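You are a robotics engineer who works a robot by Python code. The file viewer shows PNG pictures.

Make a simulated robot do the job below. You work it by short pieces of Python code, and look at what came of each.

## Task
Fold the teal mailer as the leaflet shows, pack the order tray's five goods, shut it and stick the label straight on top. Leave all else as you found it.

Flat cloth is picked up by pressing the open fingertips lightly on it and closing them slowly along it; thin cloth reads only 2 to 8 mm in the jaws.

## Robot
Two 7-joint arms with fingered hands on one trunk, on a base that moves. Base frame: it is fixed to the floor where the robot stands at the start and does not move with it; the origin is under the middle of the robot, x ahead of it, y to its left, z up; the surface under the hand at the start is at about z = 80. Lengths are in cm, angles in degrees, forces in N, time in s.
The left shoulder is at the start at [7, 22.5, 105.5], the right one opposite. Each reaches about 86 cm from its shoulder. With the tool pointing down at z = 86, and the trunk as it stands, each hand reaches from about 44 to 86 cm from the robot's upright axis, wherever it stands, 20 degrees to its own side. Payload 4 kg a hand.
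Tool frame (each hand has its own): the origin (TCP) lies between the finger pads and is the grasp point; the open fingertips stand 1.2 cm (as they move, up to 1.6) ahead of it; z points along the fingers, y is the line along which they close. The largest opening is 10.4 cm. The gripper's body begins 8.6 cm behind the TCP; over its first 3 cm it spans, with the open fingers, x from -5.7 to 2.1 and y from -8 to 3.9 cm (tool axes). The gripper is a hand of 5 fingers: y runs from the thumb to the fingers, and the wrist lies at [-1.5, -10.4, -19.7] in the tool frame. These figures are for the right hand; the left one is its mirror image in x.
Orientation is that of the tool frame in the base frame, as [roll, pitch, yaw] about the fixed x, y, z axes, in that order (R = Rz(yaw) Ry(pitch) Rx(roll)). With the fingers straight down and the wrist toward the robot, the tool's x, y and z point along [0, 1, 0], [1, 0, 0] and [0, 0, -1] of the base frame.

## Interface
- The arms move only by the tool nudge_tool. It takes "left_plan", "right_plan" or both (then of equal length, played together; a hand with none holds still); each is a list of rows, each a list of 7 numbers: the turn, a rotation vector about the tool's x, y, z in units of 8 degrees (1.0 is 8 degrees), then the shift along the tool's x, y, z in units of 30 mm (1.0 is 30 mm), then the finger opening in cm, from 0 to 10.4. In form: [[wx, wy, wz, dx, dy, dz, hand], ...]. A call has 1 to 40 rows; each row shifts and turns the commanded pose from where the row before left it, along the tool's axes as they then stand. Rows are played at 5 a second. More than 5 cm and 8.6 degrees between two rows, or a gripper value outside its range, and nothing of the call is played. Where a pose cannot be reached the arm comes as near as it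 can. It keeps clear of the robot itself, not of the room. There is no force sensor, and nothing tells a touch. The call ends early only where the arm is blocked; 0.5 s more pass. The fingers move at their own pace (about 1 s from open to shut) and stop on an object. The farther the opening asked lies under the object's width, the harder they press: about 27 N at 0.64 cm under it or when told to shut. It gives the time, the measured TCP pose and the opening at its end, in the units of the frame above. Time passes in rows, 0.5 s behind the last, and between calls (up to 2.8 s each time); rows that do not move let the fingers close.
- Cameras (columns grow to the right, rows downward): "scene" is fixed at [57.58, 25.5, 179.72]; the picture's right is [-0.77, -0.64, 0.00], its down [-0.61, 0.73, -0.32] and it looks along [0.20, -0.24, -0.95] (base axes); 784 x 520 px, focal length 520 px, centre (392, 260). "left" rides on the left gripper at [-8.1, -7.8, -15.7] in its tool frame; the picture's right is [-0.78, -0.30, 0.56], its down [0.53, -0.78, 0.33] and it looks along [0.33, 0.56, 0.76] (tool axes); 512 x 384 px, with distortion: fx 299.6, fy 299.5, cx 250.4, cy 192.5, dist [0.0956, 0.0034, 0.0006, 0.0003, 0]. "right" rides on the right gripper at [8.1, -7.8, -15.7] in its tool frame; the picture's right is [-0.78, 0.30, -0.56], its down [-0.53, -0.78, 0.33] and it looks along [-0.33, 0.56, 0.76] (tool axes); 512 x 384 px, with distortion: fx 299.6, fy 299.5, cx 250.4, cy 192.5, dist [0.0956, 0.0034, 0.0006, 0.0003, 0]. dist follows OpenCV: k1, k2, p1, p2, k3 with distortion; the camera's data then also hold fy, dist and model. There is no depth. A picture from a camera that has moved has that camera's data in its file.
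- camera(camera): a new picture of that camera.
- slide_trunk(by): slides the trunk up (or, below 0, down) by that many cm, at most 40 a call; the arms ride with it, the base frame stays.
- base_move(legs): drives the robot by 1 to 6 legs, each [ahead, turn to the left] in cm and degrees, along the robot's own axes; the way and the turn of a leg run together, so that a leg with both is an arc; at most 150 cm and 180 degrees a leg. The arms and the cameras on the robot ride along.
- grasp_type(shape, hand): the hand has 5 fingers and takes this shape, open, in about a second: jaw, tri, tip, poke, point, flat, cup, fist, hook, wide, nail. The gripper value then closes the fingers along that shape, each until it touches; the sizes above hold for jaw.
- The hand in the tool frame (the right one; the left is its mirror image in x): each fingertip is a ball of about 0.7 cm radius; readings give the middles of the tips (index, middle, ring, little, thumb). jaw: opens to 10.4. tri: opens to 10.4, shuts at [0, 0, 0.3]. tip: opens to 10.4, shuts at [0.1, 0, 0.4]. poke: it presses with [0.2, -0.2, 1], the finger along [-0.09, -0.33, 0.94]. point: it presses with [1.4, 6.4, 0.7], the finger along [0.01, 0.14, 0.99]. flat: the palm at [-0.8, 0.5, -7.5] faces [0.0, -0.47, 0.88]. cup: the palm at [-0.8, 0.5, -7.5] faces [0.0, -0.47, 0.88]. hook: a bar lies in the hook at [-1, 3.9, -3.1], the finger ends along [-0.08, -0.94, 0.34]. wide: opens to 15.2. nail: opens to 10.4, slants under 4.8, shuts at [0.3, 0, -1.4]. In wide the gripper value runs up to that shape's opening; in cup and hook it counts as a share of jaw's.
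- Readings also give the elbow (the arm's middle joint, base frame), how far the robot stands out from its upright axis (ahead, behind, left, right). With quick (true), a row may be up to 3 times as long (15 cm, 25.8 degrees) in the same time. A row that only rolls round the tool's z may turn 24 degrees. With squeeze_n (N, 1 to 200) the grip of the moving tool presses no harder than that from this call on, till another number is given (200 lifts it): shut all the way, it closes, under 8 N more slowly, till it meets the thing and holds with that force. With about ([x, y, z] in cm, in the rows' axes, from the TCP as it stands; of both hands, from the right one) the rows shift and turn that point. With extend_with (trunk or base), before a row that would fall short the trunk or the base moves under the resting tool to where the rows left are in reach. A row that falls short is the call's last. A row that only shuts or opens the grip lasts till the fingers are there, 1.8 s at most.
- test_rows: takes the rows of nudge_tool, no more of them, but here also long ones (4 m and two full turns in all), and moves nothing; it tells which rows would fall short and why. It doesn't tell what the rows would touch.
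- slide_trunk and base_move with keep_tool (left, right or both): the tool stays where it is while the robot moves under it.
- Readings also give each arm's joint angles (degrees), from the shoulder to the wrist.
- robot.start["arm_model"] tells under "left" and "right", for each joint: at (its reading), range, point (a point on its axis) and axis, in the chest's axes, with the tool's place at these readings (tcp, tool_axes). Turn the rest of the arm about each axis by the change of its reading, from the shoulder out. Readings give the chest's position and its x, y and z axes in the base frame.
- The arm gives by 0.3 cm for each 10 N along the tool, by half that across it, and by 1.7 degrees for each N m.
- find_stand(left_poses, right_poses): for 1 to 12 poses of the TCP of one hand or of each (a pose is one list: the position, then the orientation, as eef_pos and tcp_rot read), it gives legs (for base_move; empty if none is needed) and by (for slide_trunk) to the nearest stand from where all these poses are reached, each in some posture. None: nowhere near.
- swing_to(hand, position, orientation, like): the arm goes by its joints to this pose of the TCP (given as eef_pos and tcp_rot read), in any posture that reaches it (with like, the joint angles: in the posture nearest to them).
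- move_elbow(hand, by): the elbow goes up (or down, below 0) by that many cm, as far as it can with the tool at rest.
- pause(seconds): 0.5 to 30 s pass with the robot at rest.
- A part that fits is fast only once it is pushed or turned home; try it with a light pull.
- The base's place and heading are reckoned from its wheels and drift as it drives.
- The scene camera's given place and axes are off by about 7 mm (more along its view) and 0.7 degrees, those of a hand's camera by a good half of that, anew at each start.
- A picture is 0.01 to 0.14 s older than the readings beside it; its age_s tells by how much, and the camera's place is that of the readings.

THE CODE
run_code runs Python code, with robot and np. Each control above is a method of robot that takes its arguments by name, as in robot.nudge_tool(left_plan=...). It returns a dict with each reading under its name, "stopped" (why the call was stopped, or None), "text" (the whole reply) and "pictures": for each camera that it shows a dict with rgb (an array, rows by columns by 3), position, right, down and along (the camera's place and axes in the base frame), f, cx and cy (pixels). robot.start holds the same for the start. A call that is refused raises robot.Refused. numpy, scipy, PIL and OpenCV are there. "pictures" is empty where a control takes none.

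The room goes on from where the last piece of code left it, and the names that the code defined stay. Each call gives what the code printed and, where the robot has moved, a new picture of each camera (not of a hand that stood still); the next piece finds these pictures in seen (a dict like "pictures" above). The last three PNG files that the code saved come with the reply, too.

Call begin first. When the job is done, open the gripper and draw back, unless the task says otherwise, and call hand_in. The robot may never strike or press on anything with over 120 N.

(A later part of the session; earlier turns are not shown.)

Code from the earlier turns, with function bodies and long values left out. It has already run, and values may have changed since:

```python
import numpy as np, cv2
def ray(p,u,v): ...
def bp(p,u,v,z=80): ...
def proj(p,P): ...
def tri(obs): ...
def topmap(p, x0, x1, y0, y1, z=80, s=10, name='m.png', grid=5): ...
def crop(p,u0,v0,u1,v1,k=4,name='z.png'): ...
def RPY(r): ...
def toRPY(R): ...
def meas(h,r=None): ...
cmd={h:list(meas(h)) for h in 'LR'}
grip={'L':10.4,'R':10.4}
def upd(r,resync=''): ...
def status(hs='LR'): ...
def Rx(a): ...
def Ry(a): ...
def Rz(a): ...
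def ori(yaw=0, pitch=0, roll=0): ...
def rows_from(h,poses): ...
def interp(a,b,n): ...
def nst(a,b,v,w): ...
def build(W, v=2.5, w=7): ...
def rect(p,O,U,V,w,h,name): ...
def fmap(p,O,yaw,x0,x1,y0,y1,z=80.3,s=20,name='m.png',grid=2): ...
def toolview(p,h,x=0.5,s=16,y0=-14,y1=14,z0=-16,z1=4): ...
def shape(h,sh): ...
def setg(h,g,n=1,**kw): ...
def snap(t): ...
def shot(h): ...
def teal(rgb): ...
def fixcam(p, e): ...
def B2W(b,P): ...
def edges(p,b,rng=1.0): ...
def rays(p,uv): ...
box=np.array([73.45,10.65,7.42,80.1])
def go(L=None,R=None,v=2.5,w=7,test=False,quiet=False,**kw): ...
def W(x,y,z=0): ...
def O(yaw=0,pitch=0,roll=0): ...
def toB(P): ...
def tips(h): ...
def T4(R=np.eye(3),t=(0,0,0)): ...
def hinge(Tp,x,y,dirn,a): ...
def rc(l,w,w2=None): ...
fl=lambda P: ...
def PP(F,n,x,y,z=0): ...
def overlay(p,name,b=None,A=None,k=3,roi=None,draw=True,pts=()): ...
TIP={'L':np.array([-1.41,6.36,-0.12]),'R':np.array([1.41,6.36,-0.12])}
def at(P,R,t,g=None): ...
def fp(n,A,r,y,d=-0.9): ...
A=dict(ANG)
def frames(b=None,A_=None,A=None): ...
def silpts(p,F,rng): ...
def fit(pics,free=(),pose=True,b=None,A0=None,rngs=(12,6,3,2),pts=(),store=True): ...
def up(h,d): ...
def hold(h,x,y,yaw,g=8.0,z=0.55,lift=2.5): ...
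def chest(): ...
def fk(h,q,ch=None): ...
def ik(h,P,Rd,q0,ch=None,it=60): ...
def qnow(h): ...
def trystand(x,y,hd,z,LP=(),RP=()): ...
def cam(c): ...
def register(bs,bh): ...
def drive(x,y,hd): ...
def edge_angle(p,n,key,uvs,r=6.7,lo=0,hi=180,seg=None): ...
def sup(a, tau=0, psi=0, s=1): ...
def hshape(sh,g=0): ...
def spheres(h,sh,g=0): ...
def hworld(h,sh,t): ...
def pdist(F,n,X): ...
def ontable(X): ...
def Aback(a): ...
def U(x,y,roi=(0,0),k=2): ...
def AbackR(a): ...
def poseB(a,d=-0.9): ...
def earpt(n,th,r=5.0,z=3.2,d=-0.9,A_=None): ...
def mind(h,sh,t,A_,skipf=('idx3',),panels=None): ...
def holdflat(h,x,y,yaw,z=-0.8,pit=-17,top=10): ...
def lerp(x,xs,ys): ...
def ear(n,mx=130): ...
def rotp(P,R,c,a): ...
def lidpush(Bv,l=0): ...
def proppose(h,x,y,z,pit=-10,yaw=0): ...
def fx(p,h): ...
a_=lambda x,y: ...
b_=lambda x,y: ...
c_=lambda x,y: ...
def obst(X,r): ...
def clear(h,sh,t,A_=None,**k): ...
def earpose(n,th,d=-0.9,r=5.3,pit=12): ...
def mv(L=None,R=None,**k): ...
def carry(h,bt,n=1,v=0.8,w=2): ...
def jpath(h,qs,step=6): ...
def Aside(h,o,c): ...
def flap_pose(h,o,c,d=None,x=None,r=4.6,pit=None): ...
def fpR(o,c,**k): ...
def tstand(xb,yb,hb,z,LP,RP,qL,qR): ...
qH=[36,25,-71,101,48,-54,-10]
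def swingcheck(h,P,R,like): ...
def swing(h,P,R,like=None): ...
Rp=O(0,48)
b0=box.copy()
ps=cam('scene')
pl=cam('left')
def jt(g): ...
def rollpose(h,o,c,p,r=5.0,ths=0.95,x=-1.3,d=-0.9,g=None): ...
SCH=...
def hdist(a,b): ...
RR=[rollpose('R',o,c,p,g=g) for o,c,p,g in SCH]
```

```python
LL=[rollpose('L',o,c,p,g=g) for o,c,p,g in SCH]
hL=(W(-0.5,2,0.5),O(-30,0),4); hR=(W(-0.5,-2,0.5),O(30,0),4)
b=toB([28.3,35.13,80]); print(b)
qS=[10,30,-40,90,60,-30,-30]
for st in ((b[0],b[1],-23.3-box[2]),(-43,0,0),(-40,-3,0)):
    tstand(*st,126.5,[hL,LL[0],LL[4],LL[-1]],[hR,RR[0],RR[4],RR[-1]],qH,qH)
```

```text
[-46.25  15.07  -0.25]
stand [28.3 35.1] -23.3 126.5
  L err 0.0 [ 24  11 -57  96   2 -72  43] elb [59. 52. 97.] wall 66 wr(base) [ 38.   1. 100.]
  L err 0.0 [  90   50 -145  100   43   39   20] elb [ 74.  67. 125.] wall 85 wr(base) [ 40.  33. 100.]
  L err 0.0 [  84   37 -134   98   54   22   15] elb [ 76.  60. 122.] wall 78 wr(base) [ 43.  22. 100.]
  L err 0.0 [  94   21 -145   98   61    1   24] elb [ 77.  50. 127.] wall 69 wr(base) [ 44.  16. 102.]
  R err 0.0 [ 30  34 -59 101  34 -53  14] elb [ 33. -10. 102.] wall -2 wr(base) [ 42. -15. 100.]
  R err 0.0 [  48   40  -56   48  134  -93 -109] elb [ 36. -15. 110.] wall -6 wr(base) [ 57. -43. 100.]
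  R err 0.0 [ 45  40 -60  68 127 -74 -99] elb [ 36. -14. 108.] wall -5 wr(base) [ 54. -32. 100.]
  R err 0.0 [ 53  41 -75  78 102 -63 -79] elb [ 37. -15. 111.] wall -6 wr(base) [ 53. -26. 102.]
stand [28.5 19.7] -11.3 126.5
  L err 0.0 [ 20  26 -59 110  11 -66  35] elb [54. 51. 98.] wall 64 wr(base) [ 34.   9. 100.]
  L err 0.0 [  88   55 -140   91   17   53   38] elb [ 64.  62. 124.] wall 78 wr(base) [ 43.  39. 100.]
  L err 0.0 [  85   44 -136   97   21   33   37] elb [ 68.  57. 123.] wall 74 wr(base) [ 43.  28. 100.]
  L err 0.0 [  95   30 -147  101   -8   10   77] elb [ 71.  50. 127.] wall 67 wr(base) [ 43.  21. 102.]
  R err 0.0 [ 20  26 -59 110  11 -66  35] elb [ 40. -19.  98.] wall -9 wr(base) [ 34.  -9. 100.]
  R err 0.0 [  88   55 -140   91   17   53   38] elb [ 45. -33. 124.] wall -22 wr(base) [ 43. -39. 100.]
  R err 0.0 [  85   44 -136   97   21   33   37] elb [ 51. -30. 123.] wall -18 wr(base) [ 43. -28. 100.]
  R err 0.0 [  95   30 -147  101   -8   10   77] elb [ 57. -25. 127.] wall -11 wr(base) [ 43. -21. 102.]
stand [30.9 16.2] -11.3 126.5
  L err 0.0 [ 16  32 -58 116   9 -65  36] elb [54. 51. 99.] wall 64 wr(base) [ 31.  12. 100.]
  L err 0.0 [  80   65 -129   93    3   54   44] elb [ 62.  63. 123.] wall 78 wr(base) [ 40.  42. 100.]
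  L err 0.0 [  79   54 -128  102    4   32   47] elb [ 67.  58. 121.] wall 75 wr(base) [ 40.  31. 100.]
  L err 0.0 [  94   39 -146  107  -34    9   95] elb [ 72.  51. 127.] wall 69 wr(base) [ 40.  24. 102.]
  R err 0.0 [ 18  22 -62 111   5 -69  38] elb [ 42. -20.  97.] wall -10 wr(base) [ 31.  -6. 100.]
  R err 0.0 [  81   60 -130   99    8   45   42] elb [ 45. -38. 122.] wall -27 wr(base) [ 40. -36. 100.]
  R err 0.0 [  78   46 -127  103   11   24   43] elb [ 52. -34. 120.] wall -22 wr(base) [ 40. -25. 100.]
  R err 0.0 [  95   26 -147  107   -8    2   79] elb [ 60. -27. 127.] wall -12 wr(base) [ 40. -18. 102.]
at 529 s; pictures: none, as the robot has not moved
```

```python
mv(R=[(cmd['R'][0]+Rz(box[2])@[-4,-4,2],None,None),(np.array([50,-3,92.]),O(0,56),None),(np.array([52,-8,101.]),O(0,56),None)],v=2.5)
shape('R','jaw'); setg('R',7.0)
P1=RR[0][0]+Rz(box[2])@[-2,-4,12]
qR1=swingcheck('R',P1,RR[0][1],[48,40,-56,60,134,-93,-109])
```

```text
R pos [ 52.12  -8.19 101.21] rpy [124.4  -0.1  78.9] open 9.62 err [ 0.12 -0.19  0.21] 0.5 q [-48, 26, 22, 134, 138, -9, -105] elb [1.0, 6.0, 105.0]
target q [ 52.  53. -52.  65. 140. -96. -96.] err 0.0
  tcp [ 52.  -8. 101.] elb [  1.   6. 105.] wr [ 30.  -5. 104.]
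  tcp [ 59.  -3. 100.] elb [  8.   1. 101.] wr [ 37.  -7. 100.]
  tcp [64.  2. 99.] elb [ 14.  -4. 100.] wr [ 45. -10.  99.]
  tcp [66.  4. 99.] elb [ 21.  -8. 101.] wr [ 51. -13.  99.]
  tcp [66.  3. 98.] elb [ 26. -13. 104.] wr [ 57. -17. 101.]
  tcp [65. -3. 99.] elb [ 30. -16. 109.] wr [ 60. -23. 106.]
  tcp [ 63. -11. 102.] elb [ 32. -19. 115.] wr [ 60. -30. 112.]
at 535 s; pictures: scene, right
```

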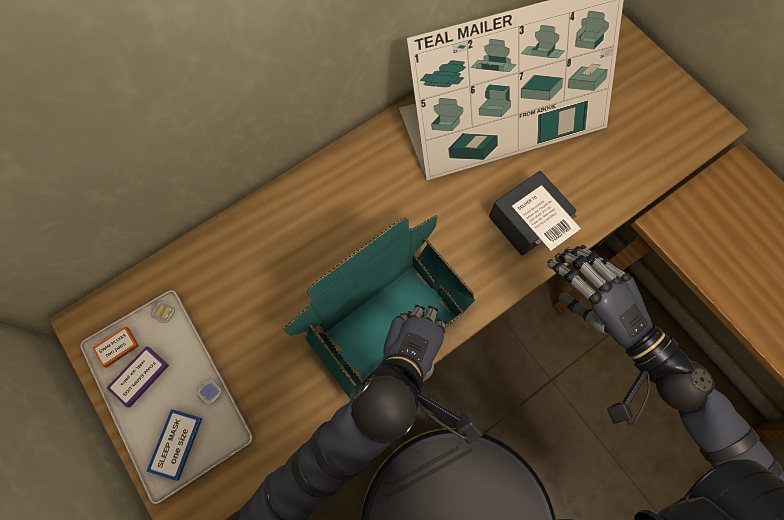

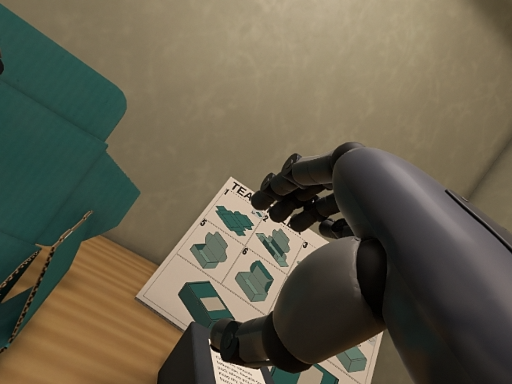

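```python
mv(R=[(np.array([59,-12,103.]),O(40,45),7.0),(P1,RR[0][1],7.0)],v=2.0,w=6)
go(R=[(RR[0][0]+Rz(box[2])@[0,-2,2],RR[0][1],7)]+RR,test=True)
```

```text
R pos [ 63.   -10.69 101.62] rpy [145.1  -0.3 168.8] open 7.09 err [ 0.08 -0.02 -0.02] 0.3 q [44, 47, -31, 64, 127, -103, -89] elb [33.0, -17.0, 111.0]
every row is in reach
at 538 s; pictures: scene, right
```

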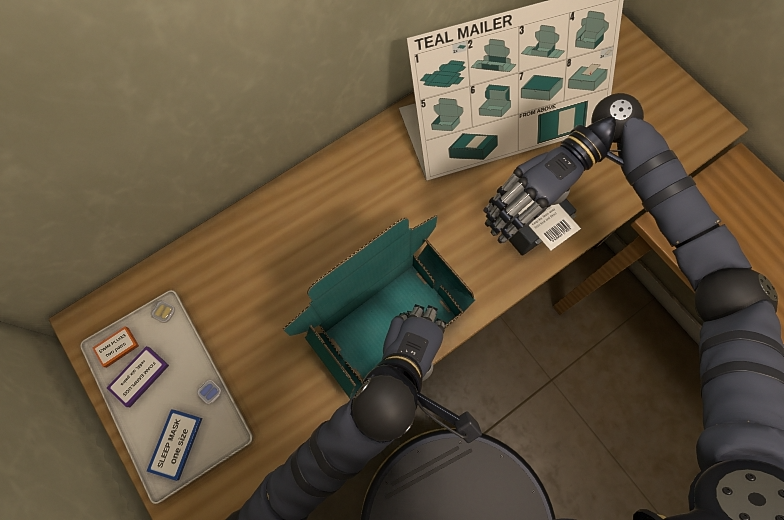

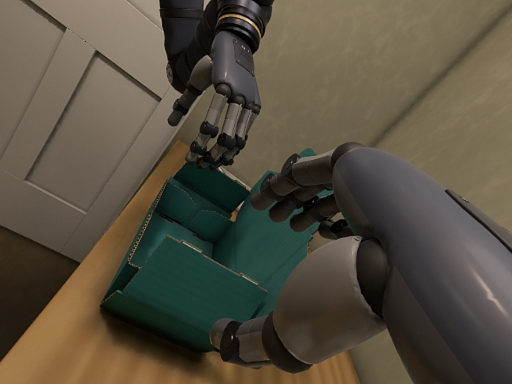

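```python
mv(L=(W(-1,2,15),O(-30,0),4),v=2,w=6)
ps=cam('scene'); pl=cam('left'); pr=cam('right')
fit([ps],store=False); fit([pl,pr],store=False); fit([ps,pl,pr],free=('F','B','oR','iR'))
overlay(pl,'l.png',A=A,k=2); overlay(pr,'r.png',A=A,k=2)
for t in RR[:2]: clear('R','jaw',t,A)
```

```text
L pos [70.13 13.43 95.22] rpy [-179.9    0.3   48.8] open 4.05 err [ 0.03  0.   -0.03] 0.3 q [35, 10, -55, 113, 12, -96, 43] elb [64.0, 49.0, 100.0]
box [ 70.69  11.26 -11.3   80.25] {} rms 0.47 {'F': 1, 'B': 4, 'tuck': 14, 'eFR': 1, 'eBL': 5, 'eBR': 1, 'wL': 13, 'wR': 9, 'oL': 10, 'rL': 18, 'iL': 11, 'oR': 9, 'rR': 12, 'iR': 16}
box [ 70.97  11.09 -11.6   80.25] {} rms 0.38 {'floor': 33, 'F': 25, 'wL': 4, 'wR': 6, 'oR': 16, 'iR': 14, 'tuck': 1, 'eFL': 2, 'eBL': 1, 'oL': 2, 'iL': 6}
box [ 70.99  11.19 -11.51  80.25] {'F': np.float64(95.7), 'B': np.float64(89.3), 'oR': np.float64(63.4), 'iR': np.float64(19.6)} rms 0.42 {'floor': 38, 'F': 29, 'B': 5, 'tuck': 15, 'eBL': 7, 'eBR': 1, 'wL': 11, 'wR': 15, 'oL': 10, 'rL': 18, 'iL': 18, 'oR': 19, 'rR': 13, 'iR': 39, 'eFR': 1}
l.png roi (0, 0, 512, 384) k 2
r.png roi (0, 0, 512, 384) k 2
 R 
 R iR:mid3 -0.1,idx3 -0.1,ring3 0.1
at 540 s; pictures: scene, left, l.png, r.png
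```

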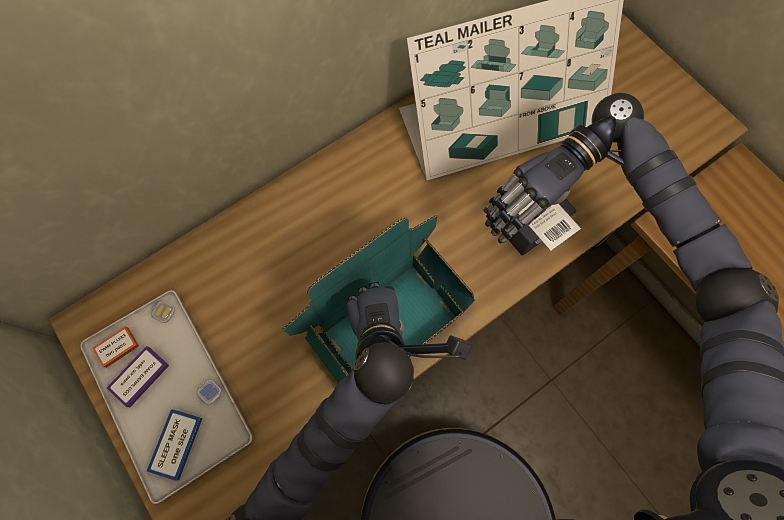

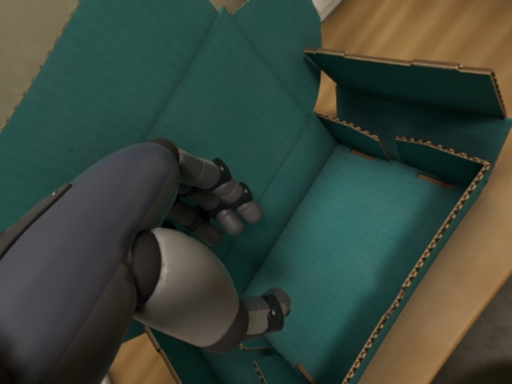

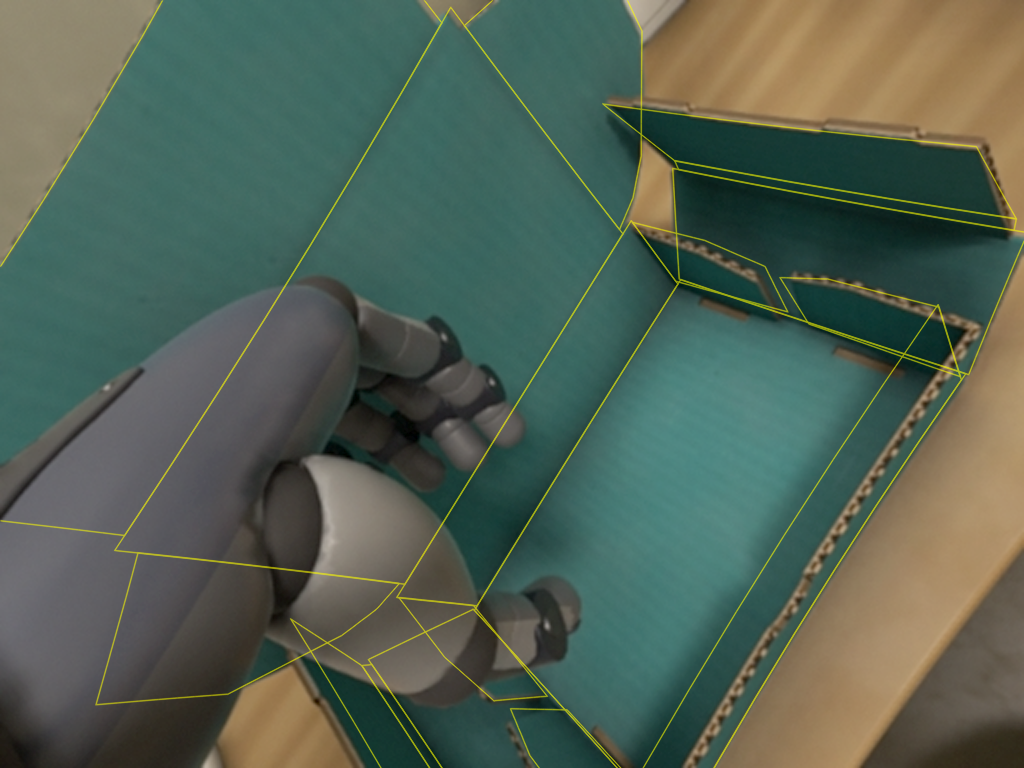

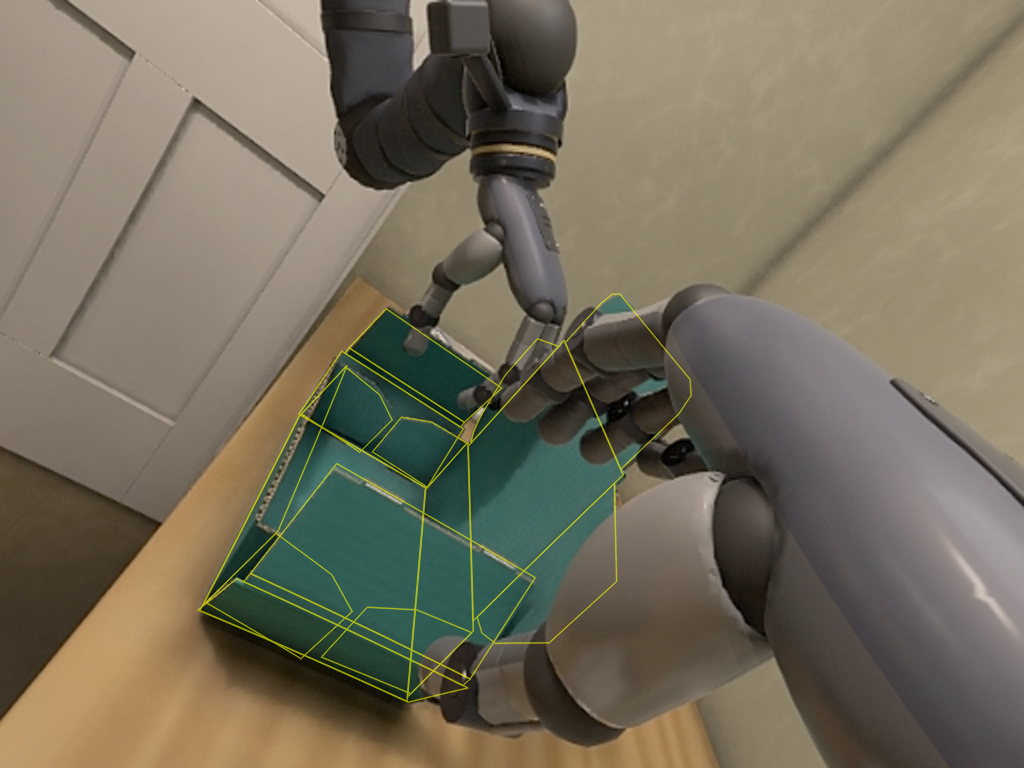

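```python
A['F']=87
fit([],free=('F',),pose=False,pts=[(pl,'F',(6.75,10.95,-0.1),(975/2,326/2))])
mv(L=[(W(-0.6,2,8),),(W(-0.5,2,3),)],v=1.8,quiet=True)
mv(L=(W(-0.5,2,0.55),),v=0.7)
RR=[rollpose('R',o,c,p,g=g) for o,c,p,g in SCH]
mv(R=[(RR[0][0]+Rz(box[2])@[0,-1.5,2],RR[0][1],7),RR[0]],v=1.5)
ps=cam('scene'); pl=cam('left'); pr=cam('right')
overlay(pl,'l.png',A=A,k=2); overlay(pr,'r.png',A=A,k=2)
```

```text
box [ 70.99  11.19 -11.51  80.25] {'F': np.float64(87.6)} rms 2.65 {}
L pos [70.86 13.04 81.47] rpy [179.8   0.2  48.7] open 4.23 err [-0.04 -0.21  0.67] 0.3 q [26, 12, -60, 97, 4, -72, 45] elb [60.0, 52.0, 98.0]
R pos [65.78 -7.32 89.76] rpy [145.3  -0.2 168.8] open 7.09 err [-0.14 -0.12  0.12] 0.5 q [42, 35, -37, 48, 119, -100, -105] elb [37.0, -13.0, 107.0]
l.png roi (0, 0, 512, 384) k 2
r.png roi (0, 0, 512, 384) k 2
at 546 s; pictures: scene, right, left, l.png, r.png
```

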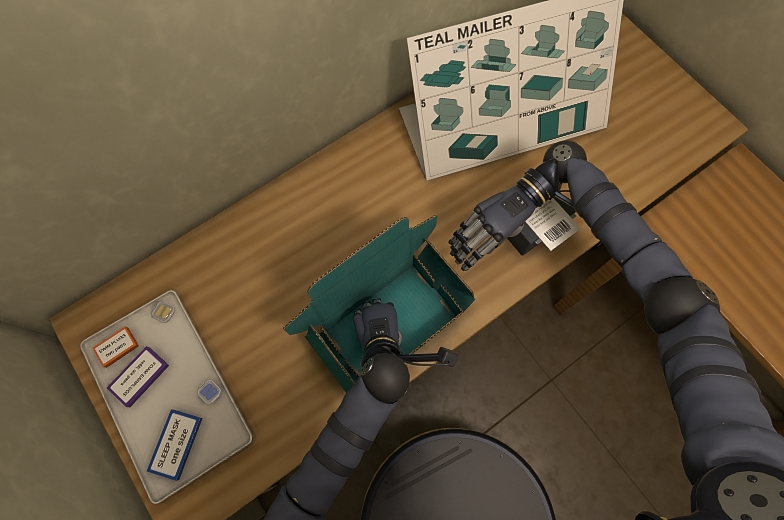

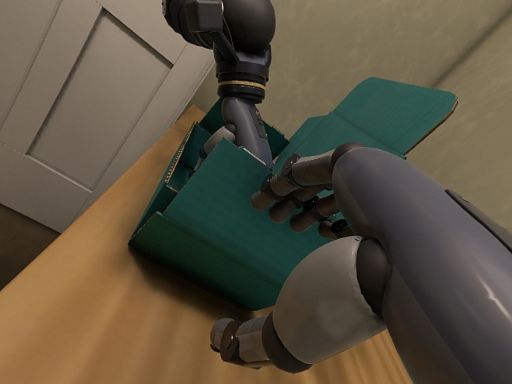

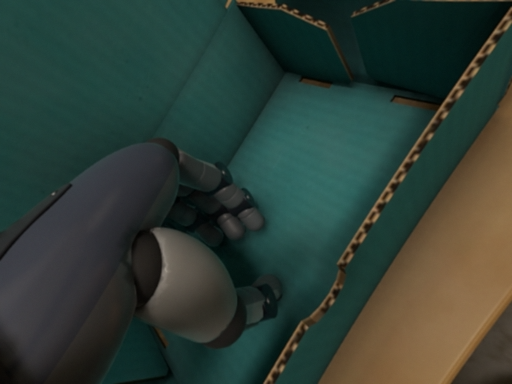

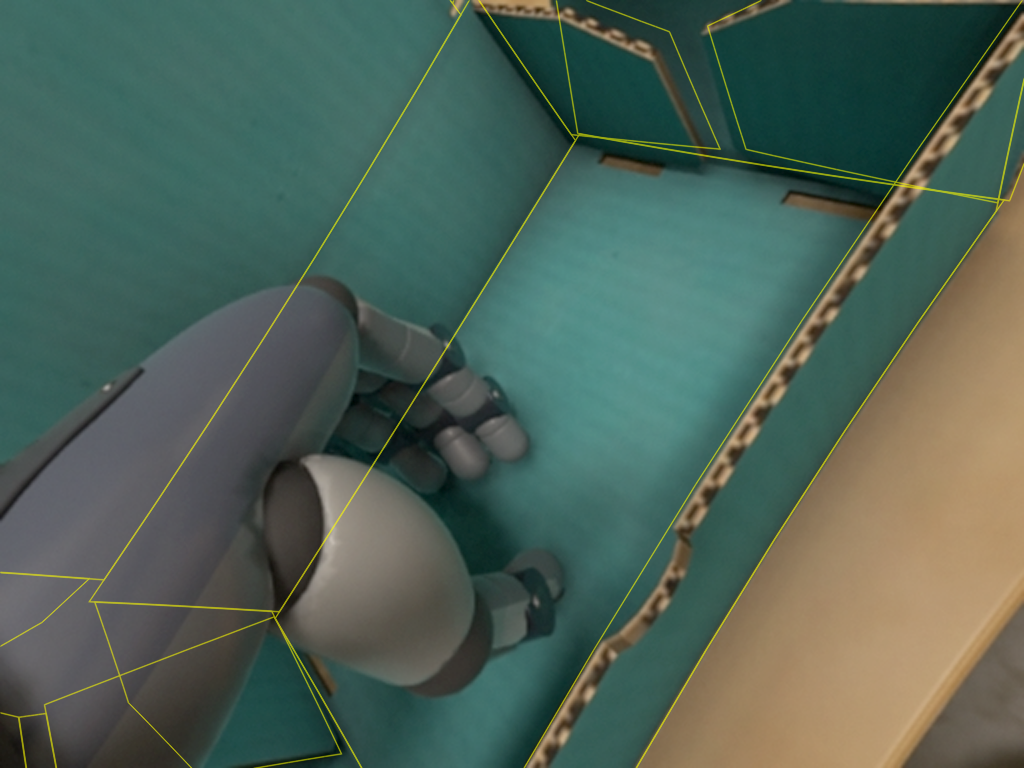

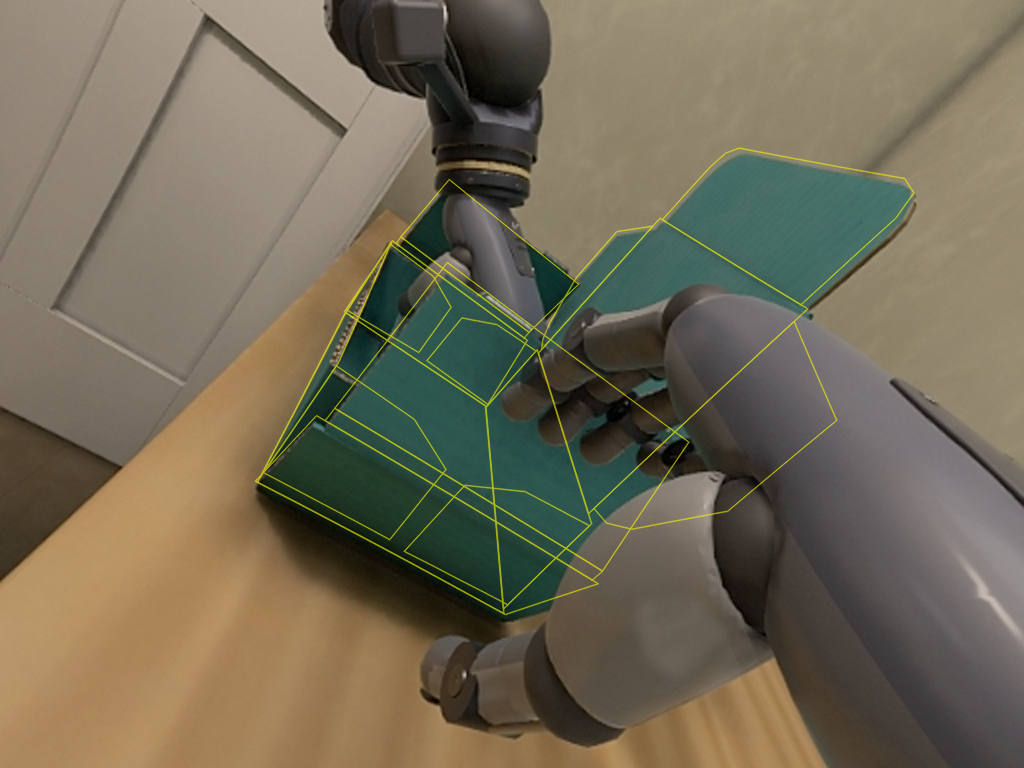

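```python
CS=[45,58,72,90,110,130,150,165,180]; PS_=[35,35,32,28,20,14,9,5,0]
def rollpath(h,cs,g0,ths=0.95,r=5.0,x=-1.3,d=-0.9):
    out=[]; g=g0
    for c in cs:
        o=lerp(c,[38,45,58,72,90],[58,63,75,85,90]); p=lerp(c,CS,PS_)
        gi=rollpose(h,o,c,p,r=r,ths=ths,x=x,d=d)[2] if c>=90 else lerp(c,[58,90],[7,6.0])
        if g-gi>=0.2: g=round(g-max(0.35,g-gi),2)
        out.append(rollpose(h,o,c,p,g=g,r=r,x=x,d=d))
    return out
path=rollpath('R',[42,46,50,54,58,62,66,70,74,78,82,86,90,94,98,102,106,110],7.0)
print([t[2] for t in path]); print([np.round(toB(t[0]+t[1]@jt(t[2])[1]),1)[1:].tolist() for t in path[-7:]])
mv(R=path,v=3,w=8)
A.update(Aside('R',90,110))
ps=cam('scene'); pl=cam('left'); pr=cam('right')
overlay(pl,'l.png',A=A,k=2,draw=False); overlay(pr,'r.png',A=A,k=2); overlay(ps,'s.png',A=A,k=4)
```

```text
[7.0, 7.0, 7.0, 7.0, 7.0, 7.0, 6.65, 6.65, 6.65, 6.3, 6.3, 6.3, 5.78, 5.78, 5.78, 5.78, 5.43, 5.43]
[[-12.9, 5.0], [-12.2, 4.9], [-12.2, 4.7], [-12.3, 4.6], [-12.3, 4.4], [-12.1, 4.3], [-12.2, 4.1]]
R pos [67.89  2.5  85.8 ] rpy [159.7  -0.2 168.5] open 5.51 err [-0.02 -0.09  0.05] 0.4 q [37, 34, -44, 72, 106, -79, -89] elb [35.0, -12.0, 105.0]
l.png roi (0, 0, 512, 384) k 2
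r.png roi (0, 0, 512, 384) k 2
s.png roi (248, 178, 496, 432) k 4
at 550 s; pictures: scene, right, l.png, r.png, s.png
```

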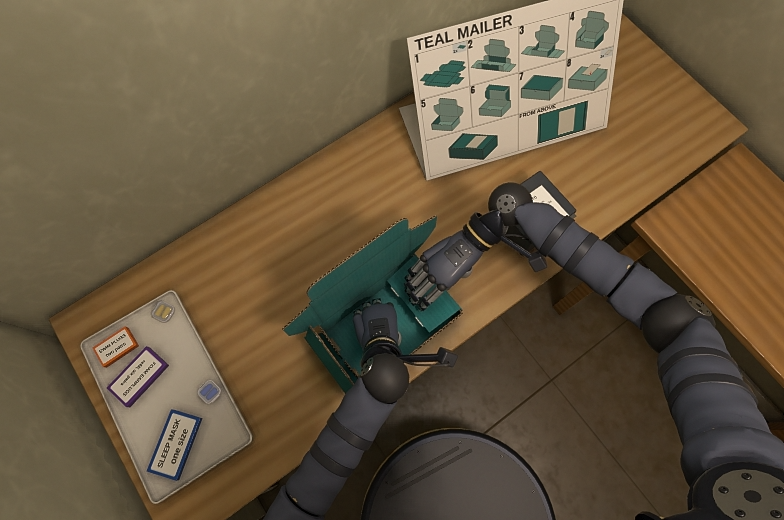

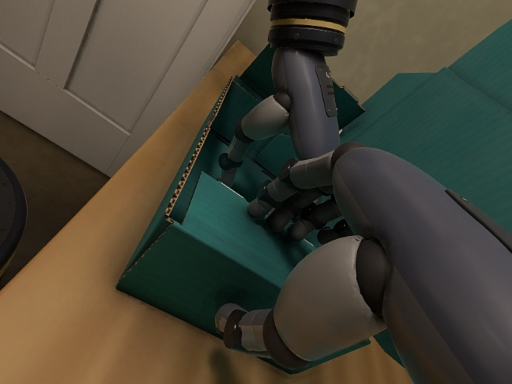

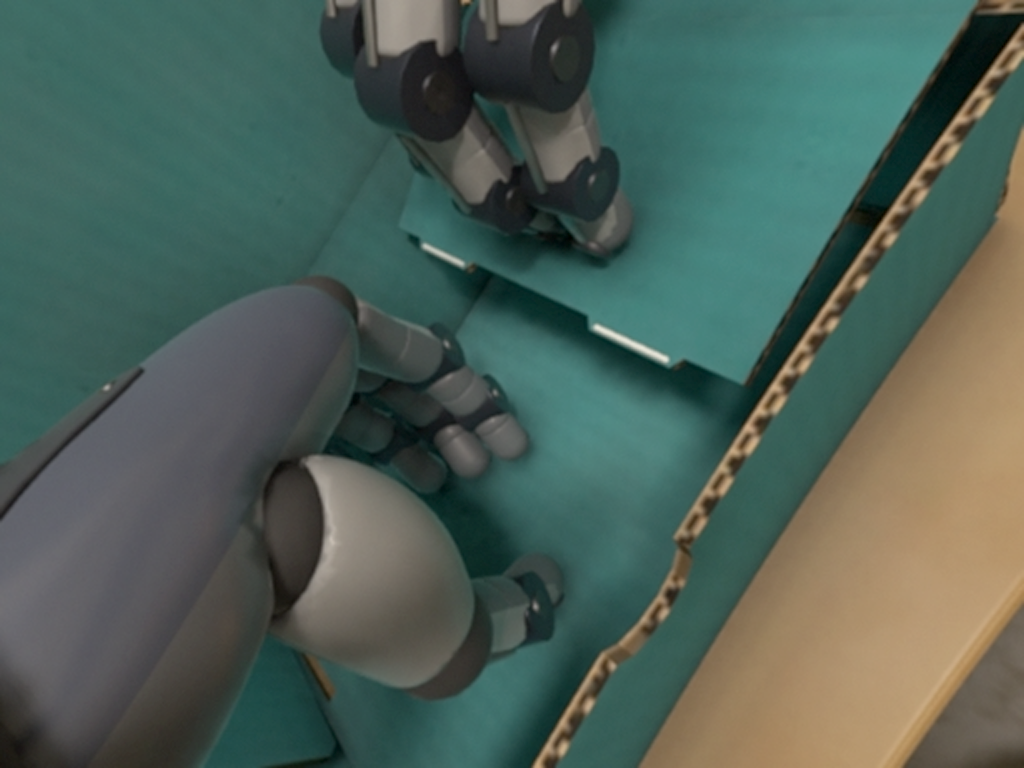

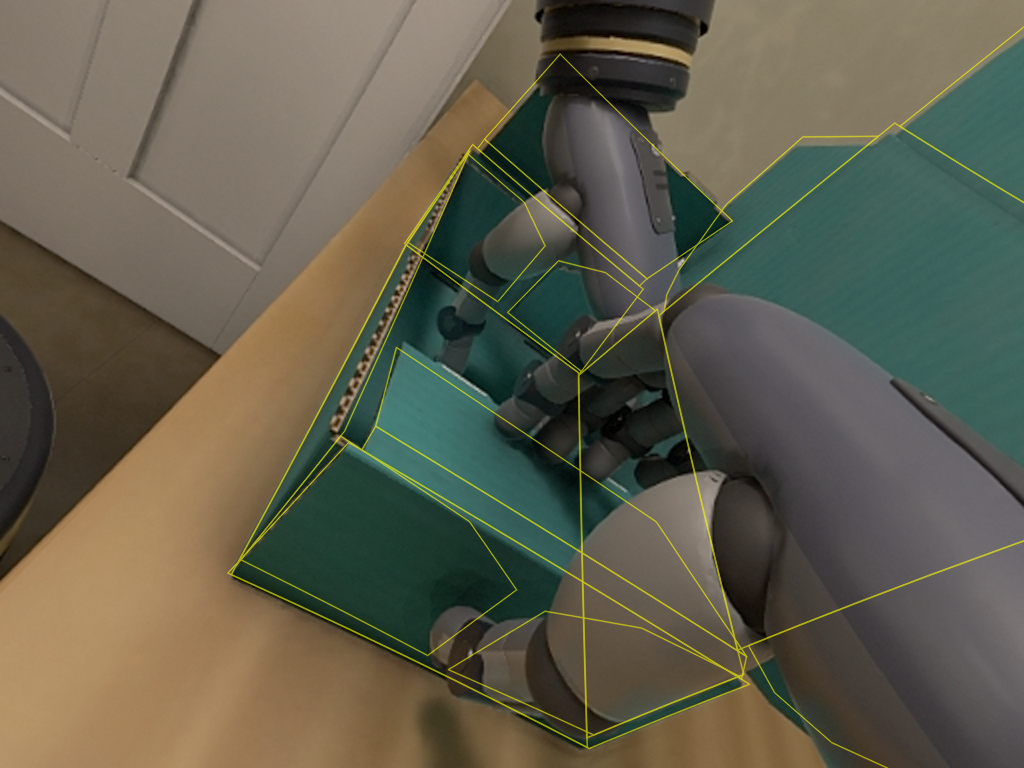

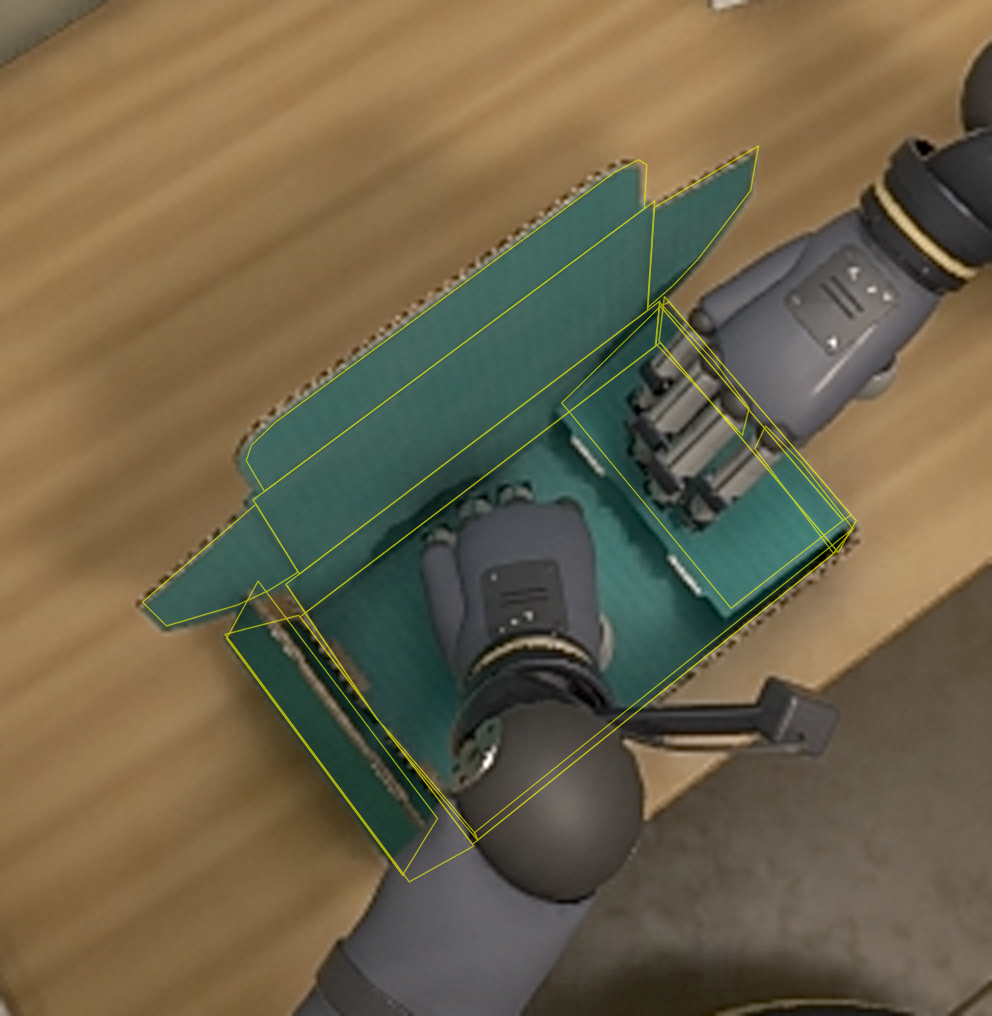

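```python
path=rollpath('R',[115,120,125,130,135,140,145,150,155],grip['R'])
print([t[2] for t in path]); print([np.round(toB(t[0]+t[1]@jt(t[2])[1]),1)[1:].tolist() for t in path])
mv(R=path,v=3,w=8)
A.update(Aside('R',90,155))
ps=cam('scene'); pl=cam('left'); pr=cam('right')
overlay(pl,'l.png',A=A,k=2,draw=False); overlay(pr,'r.png',A=A,k=2,draw=False); print(toB(tips('R')))
```

```text
[np.float64(5.43), np.float64(5.08), np.float64(5.08), np.float64(4.64), np.float64(4.29), np.float64(3.94), np.float64(3.94), np.float64(3.43), np.float64(3.06)]
[[-12.3, 3.8], [-12.1, 3.7], [-12.3, 3.4], [-12.1, 3.2], [-12.0, 3.0], [-12.0, 2.8], [-12.3, 2.6], [-12.1, 2.5], [-12.1, 2.3]]
R pos [67.66  1.77 83.31] rpy [172.1   0.  168.6] open 3.26 err [-0.08  0.03  0.18] 0.3 q [38, 35, -49, 75, 95, -76, -83] elb [36.0, -12.0, 105.0]
l.png roi (0, 0, 512, 384) k 2
r.png roi (0, 0, 512, 384) k 2
[[ -1.95  -7.57   3.  ]
 [ -0.32  -7.47   3.12]
 [  1.32  -7.6    3.4 ]
 [  2.98  -7.68   4.54]
 [ -1.34 -11.86   2.61]]
at 553 s; pictures: scene, right, l.png, r.png
```

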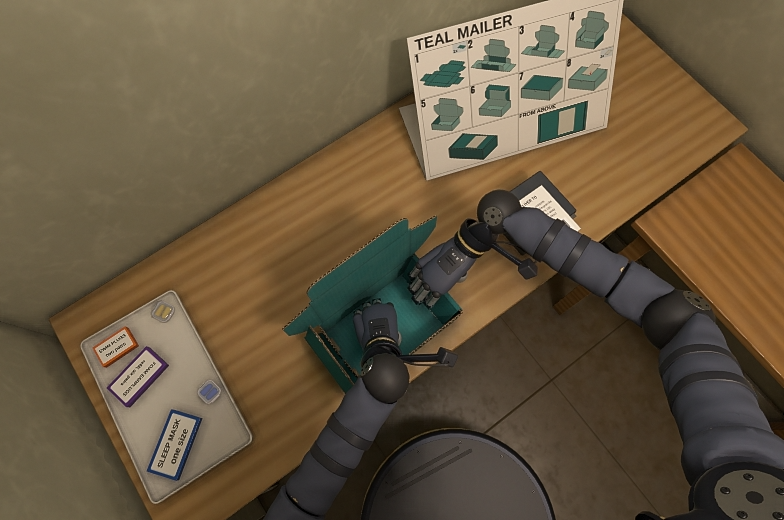

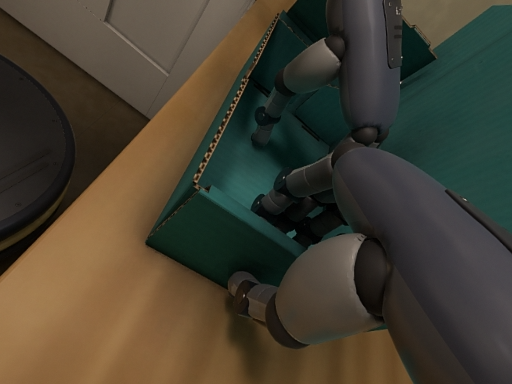

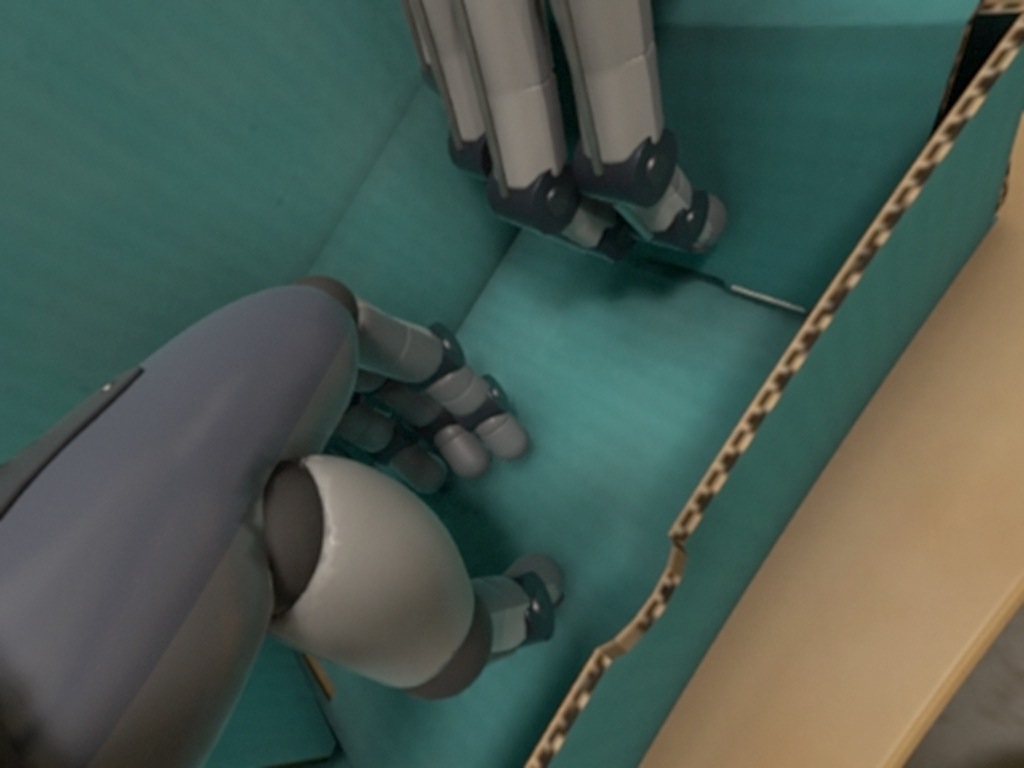

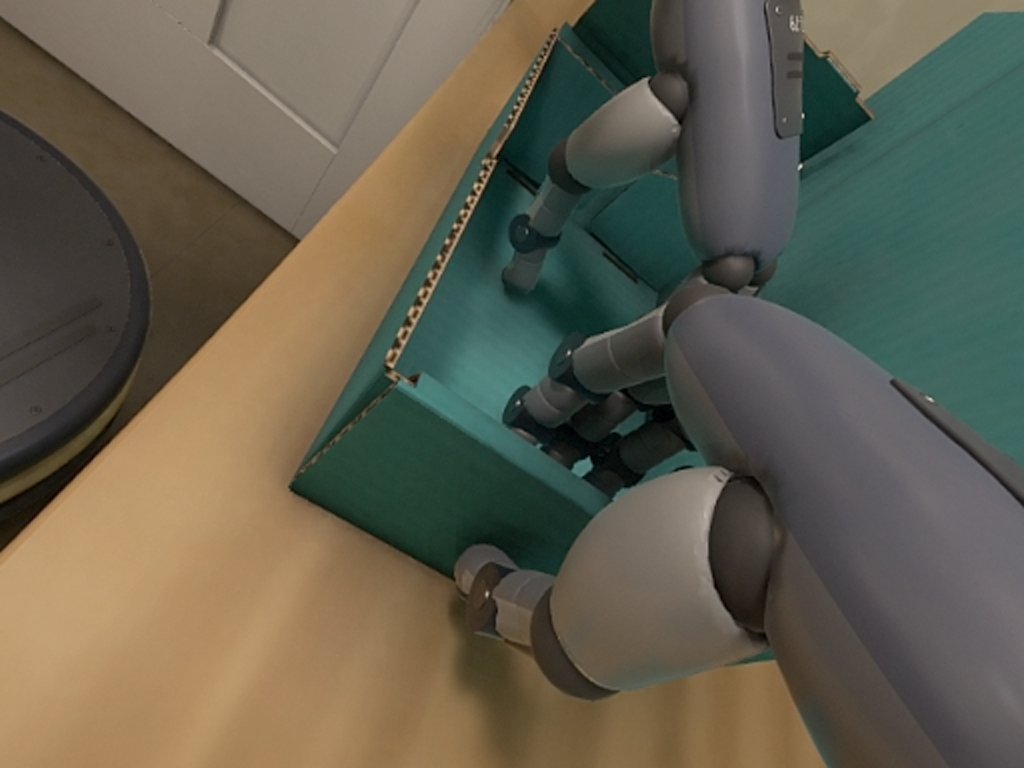

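```python
path=rollpath('R',[159,163,167,171,175,180],grip['R'],ths=0.8)
print([t[2] for t in path]); print([np.round(toB(t[0]+t[1]@jt(t[2])[1]),1)[1:].tolist() for t in path])
mv(R=path+[path[-1]],v=3,w=8)
A.update(Aside('R',90,180))
ps=cam('scene'); pl=cam('left'); pr=cam('right')
overlay(pl,'l.png',A=A,k=2,draw=False); overlay(pr,'r.png',A=A,k=2,draw=False); print(toB(tips('R')))
```

```text
[np.float64(2.6), np.float64(2.25), np.float64(1.9), np.float64(1.55), np.float64(1.2), np.float64(0.85)]
[[-11.9, 2.2], [-11.9, 2.2], [-11.9, 2.1], [-11.8, 2.0], [-11.8, 2.0], [-11.9, 1.9]]
R pos [67.57  1.3  83.1 ] rpy [178.9   0.  168.7] open 1.94 err [-0.    0.38  0.65] 1.1 q [40, 35, -52, 78, 89, -75, -78] elb [36.0, -12.0, 106.0]
l.png roi (0, 0, 512, 384) k 2
r.png roi (0, 0, 512, 384) k 2
[[ -2.06  -8.42   2.47]
 [ -0.25  -8.5    2.65]
 [  1.39  -8.55   2.83]
 [  2.99  -8.75   4.1 ]
 [ -1.38 -11.72   2.66]]
at 555 s; pictures: scene, right, l.png, r.png
```

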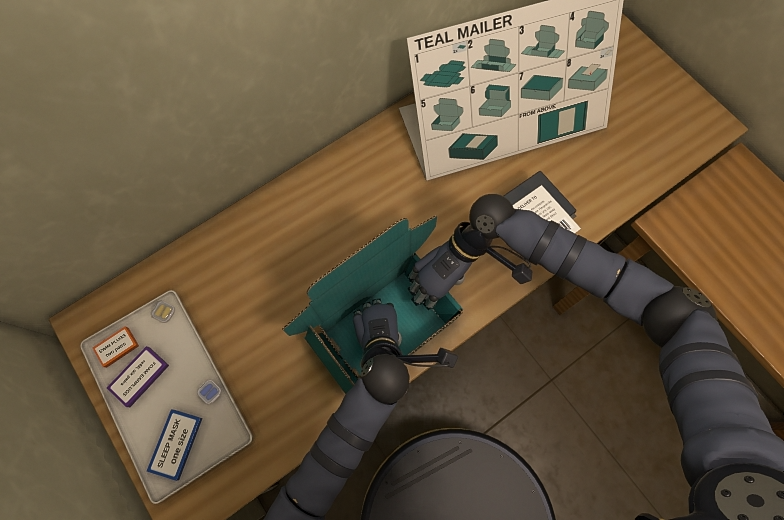

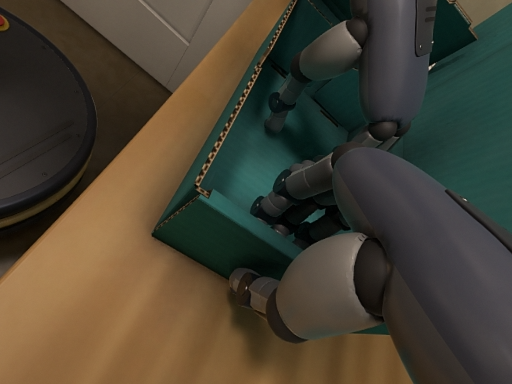

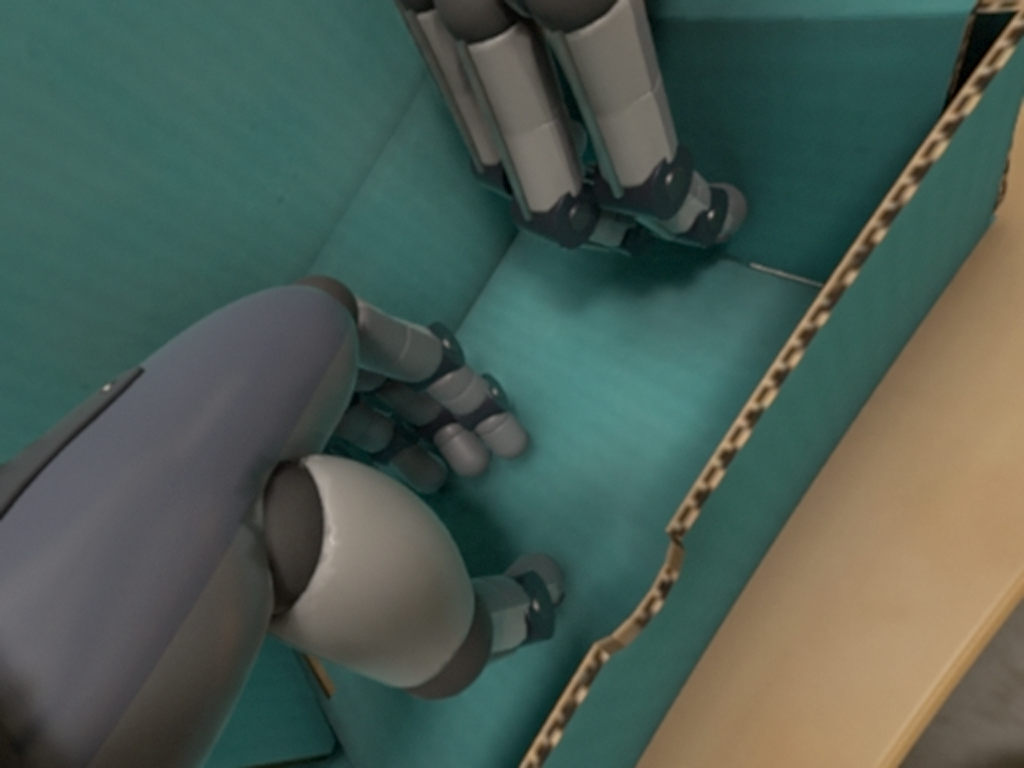

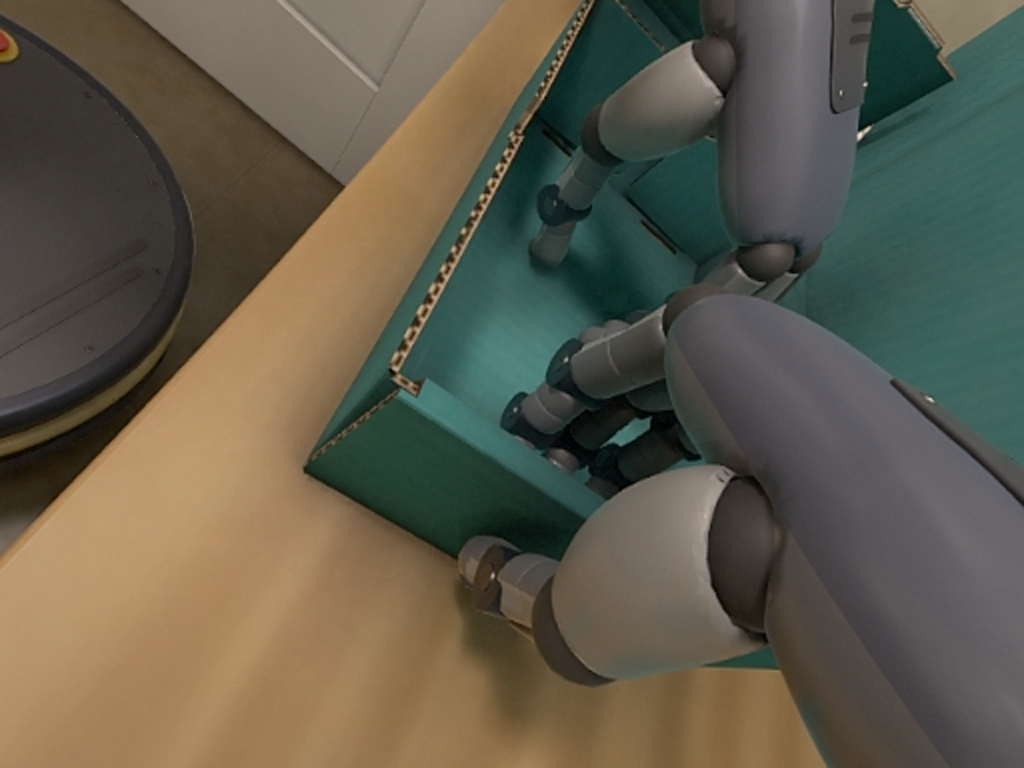

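```python
for i in range(3):
    go(R=[up('R',0.3)]*2,v=0.3)
ps=cam('scene'); pl=cam('left'); pr=cam('right')
overlay(pl,'l.png',A=A,k=2,draw=False); overlay(pr,'r.png',A=A,k=2,draw=False); print(toB(tips('R')))
```

```text
R pos [67.47  1.12 83.06] rpy [179.   -0.1 168.8] open 1.89 err [-0.1   0.2   0.31] 1.1 q [40, 35, -52, 78, 89, -76, -78] elb [36.0, -12.0, 106.0]
R pos [67.46  1.09 83.09] rpy [179.3  -0.3 168.7] open 1.85 err [-0.11  0.17  0.04] 0.8 q [40, 35, -52, 78, 88, -76, -77] elb [36.0, -12.0, 106.0]
R pos [67.5   0.64 83.06] rpy [179.8  -0.4 168.5] open 1.44 err [-0.07 -0.28 -0.29] 0.4 q [40, 36, -52, 79, 88, -76, -77] elb [36.0, -12.0, 106.0]
l.png roi (0, 0, 512, 384) k 2
r.png roi (0, 0, 512, 384) k 2
[[ -1.93  -9.72   2.58]
 [ -0.33  -9.62   2.47]
 [  1.44  -9.66   2.83]
 [  2.78  -9.73   4.08]
 [ -1.24 -11.95   2.62]]
at 557 s; pictures: scene, right, l.png, r.png
```

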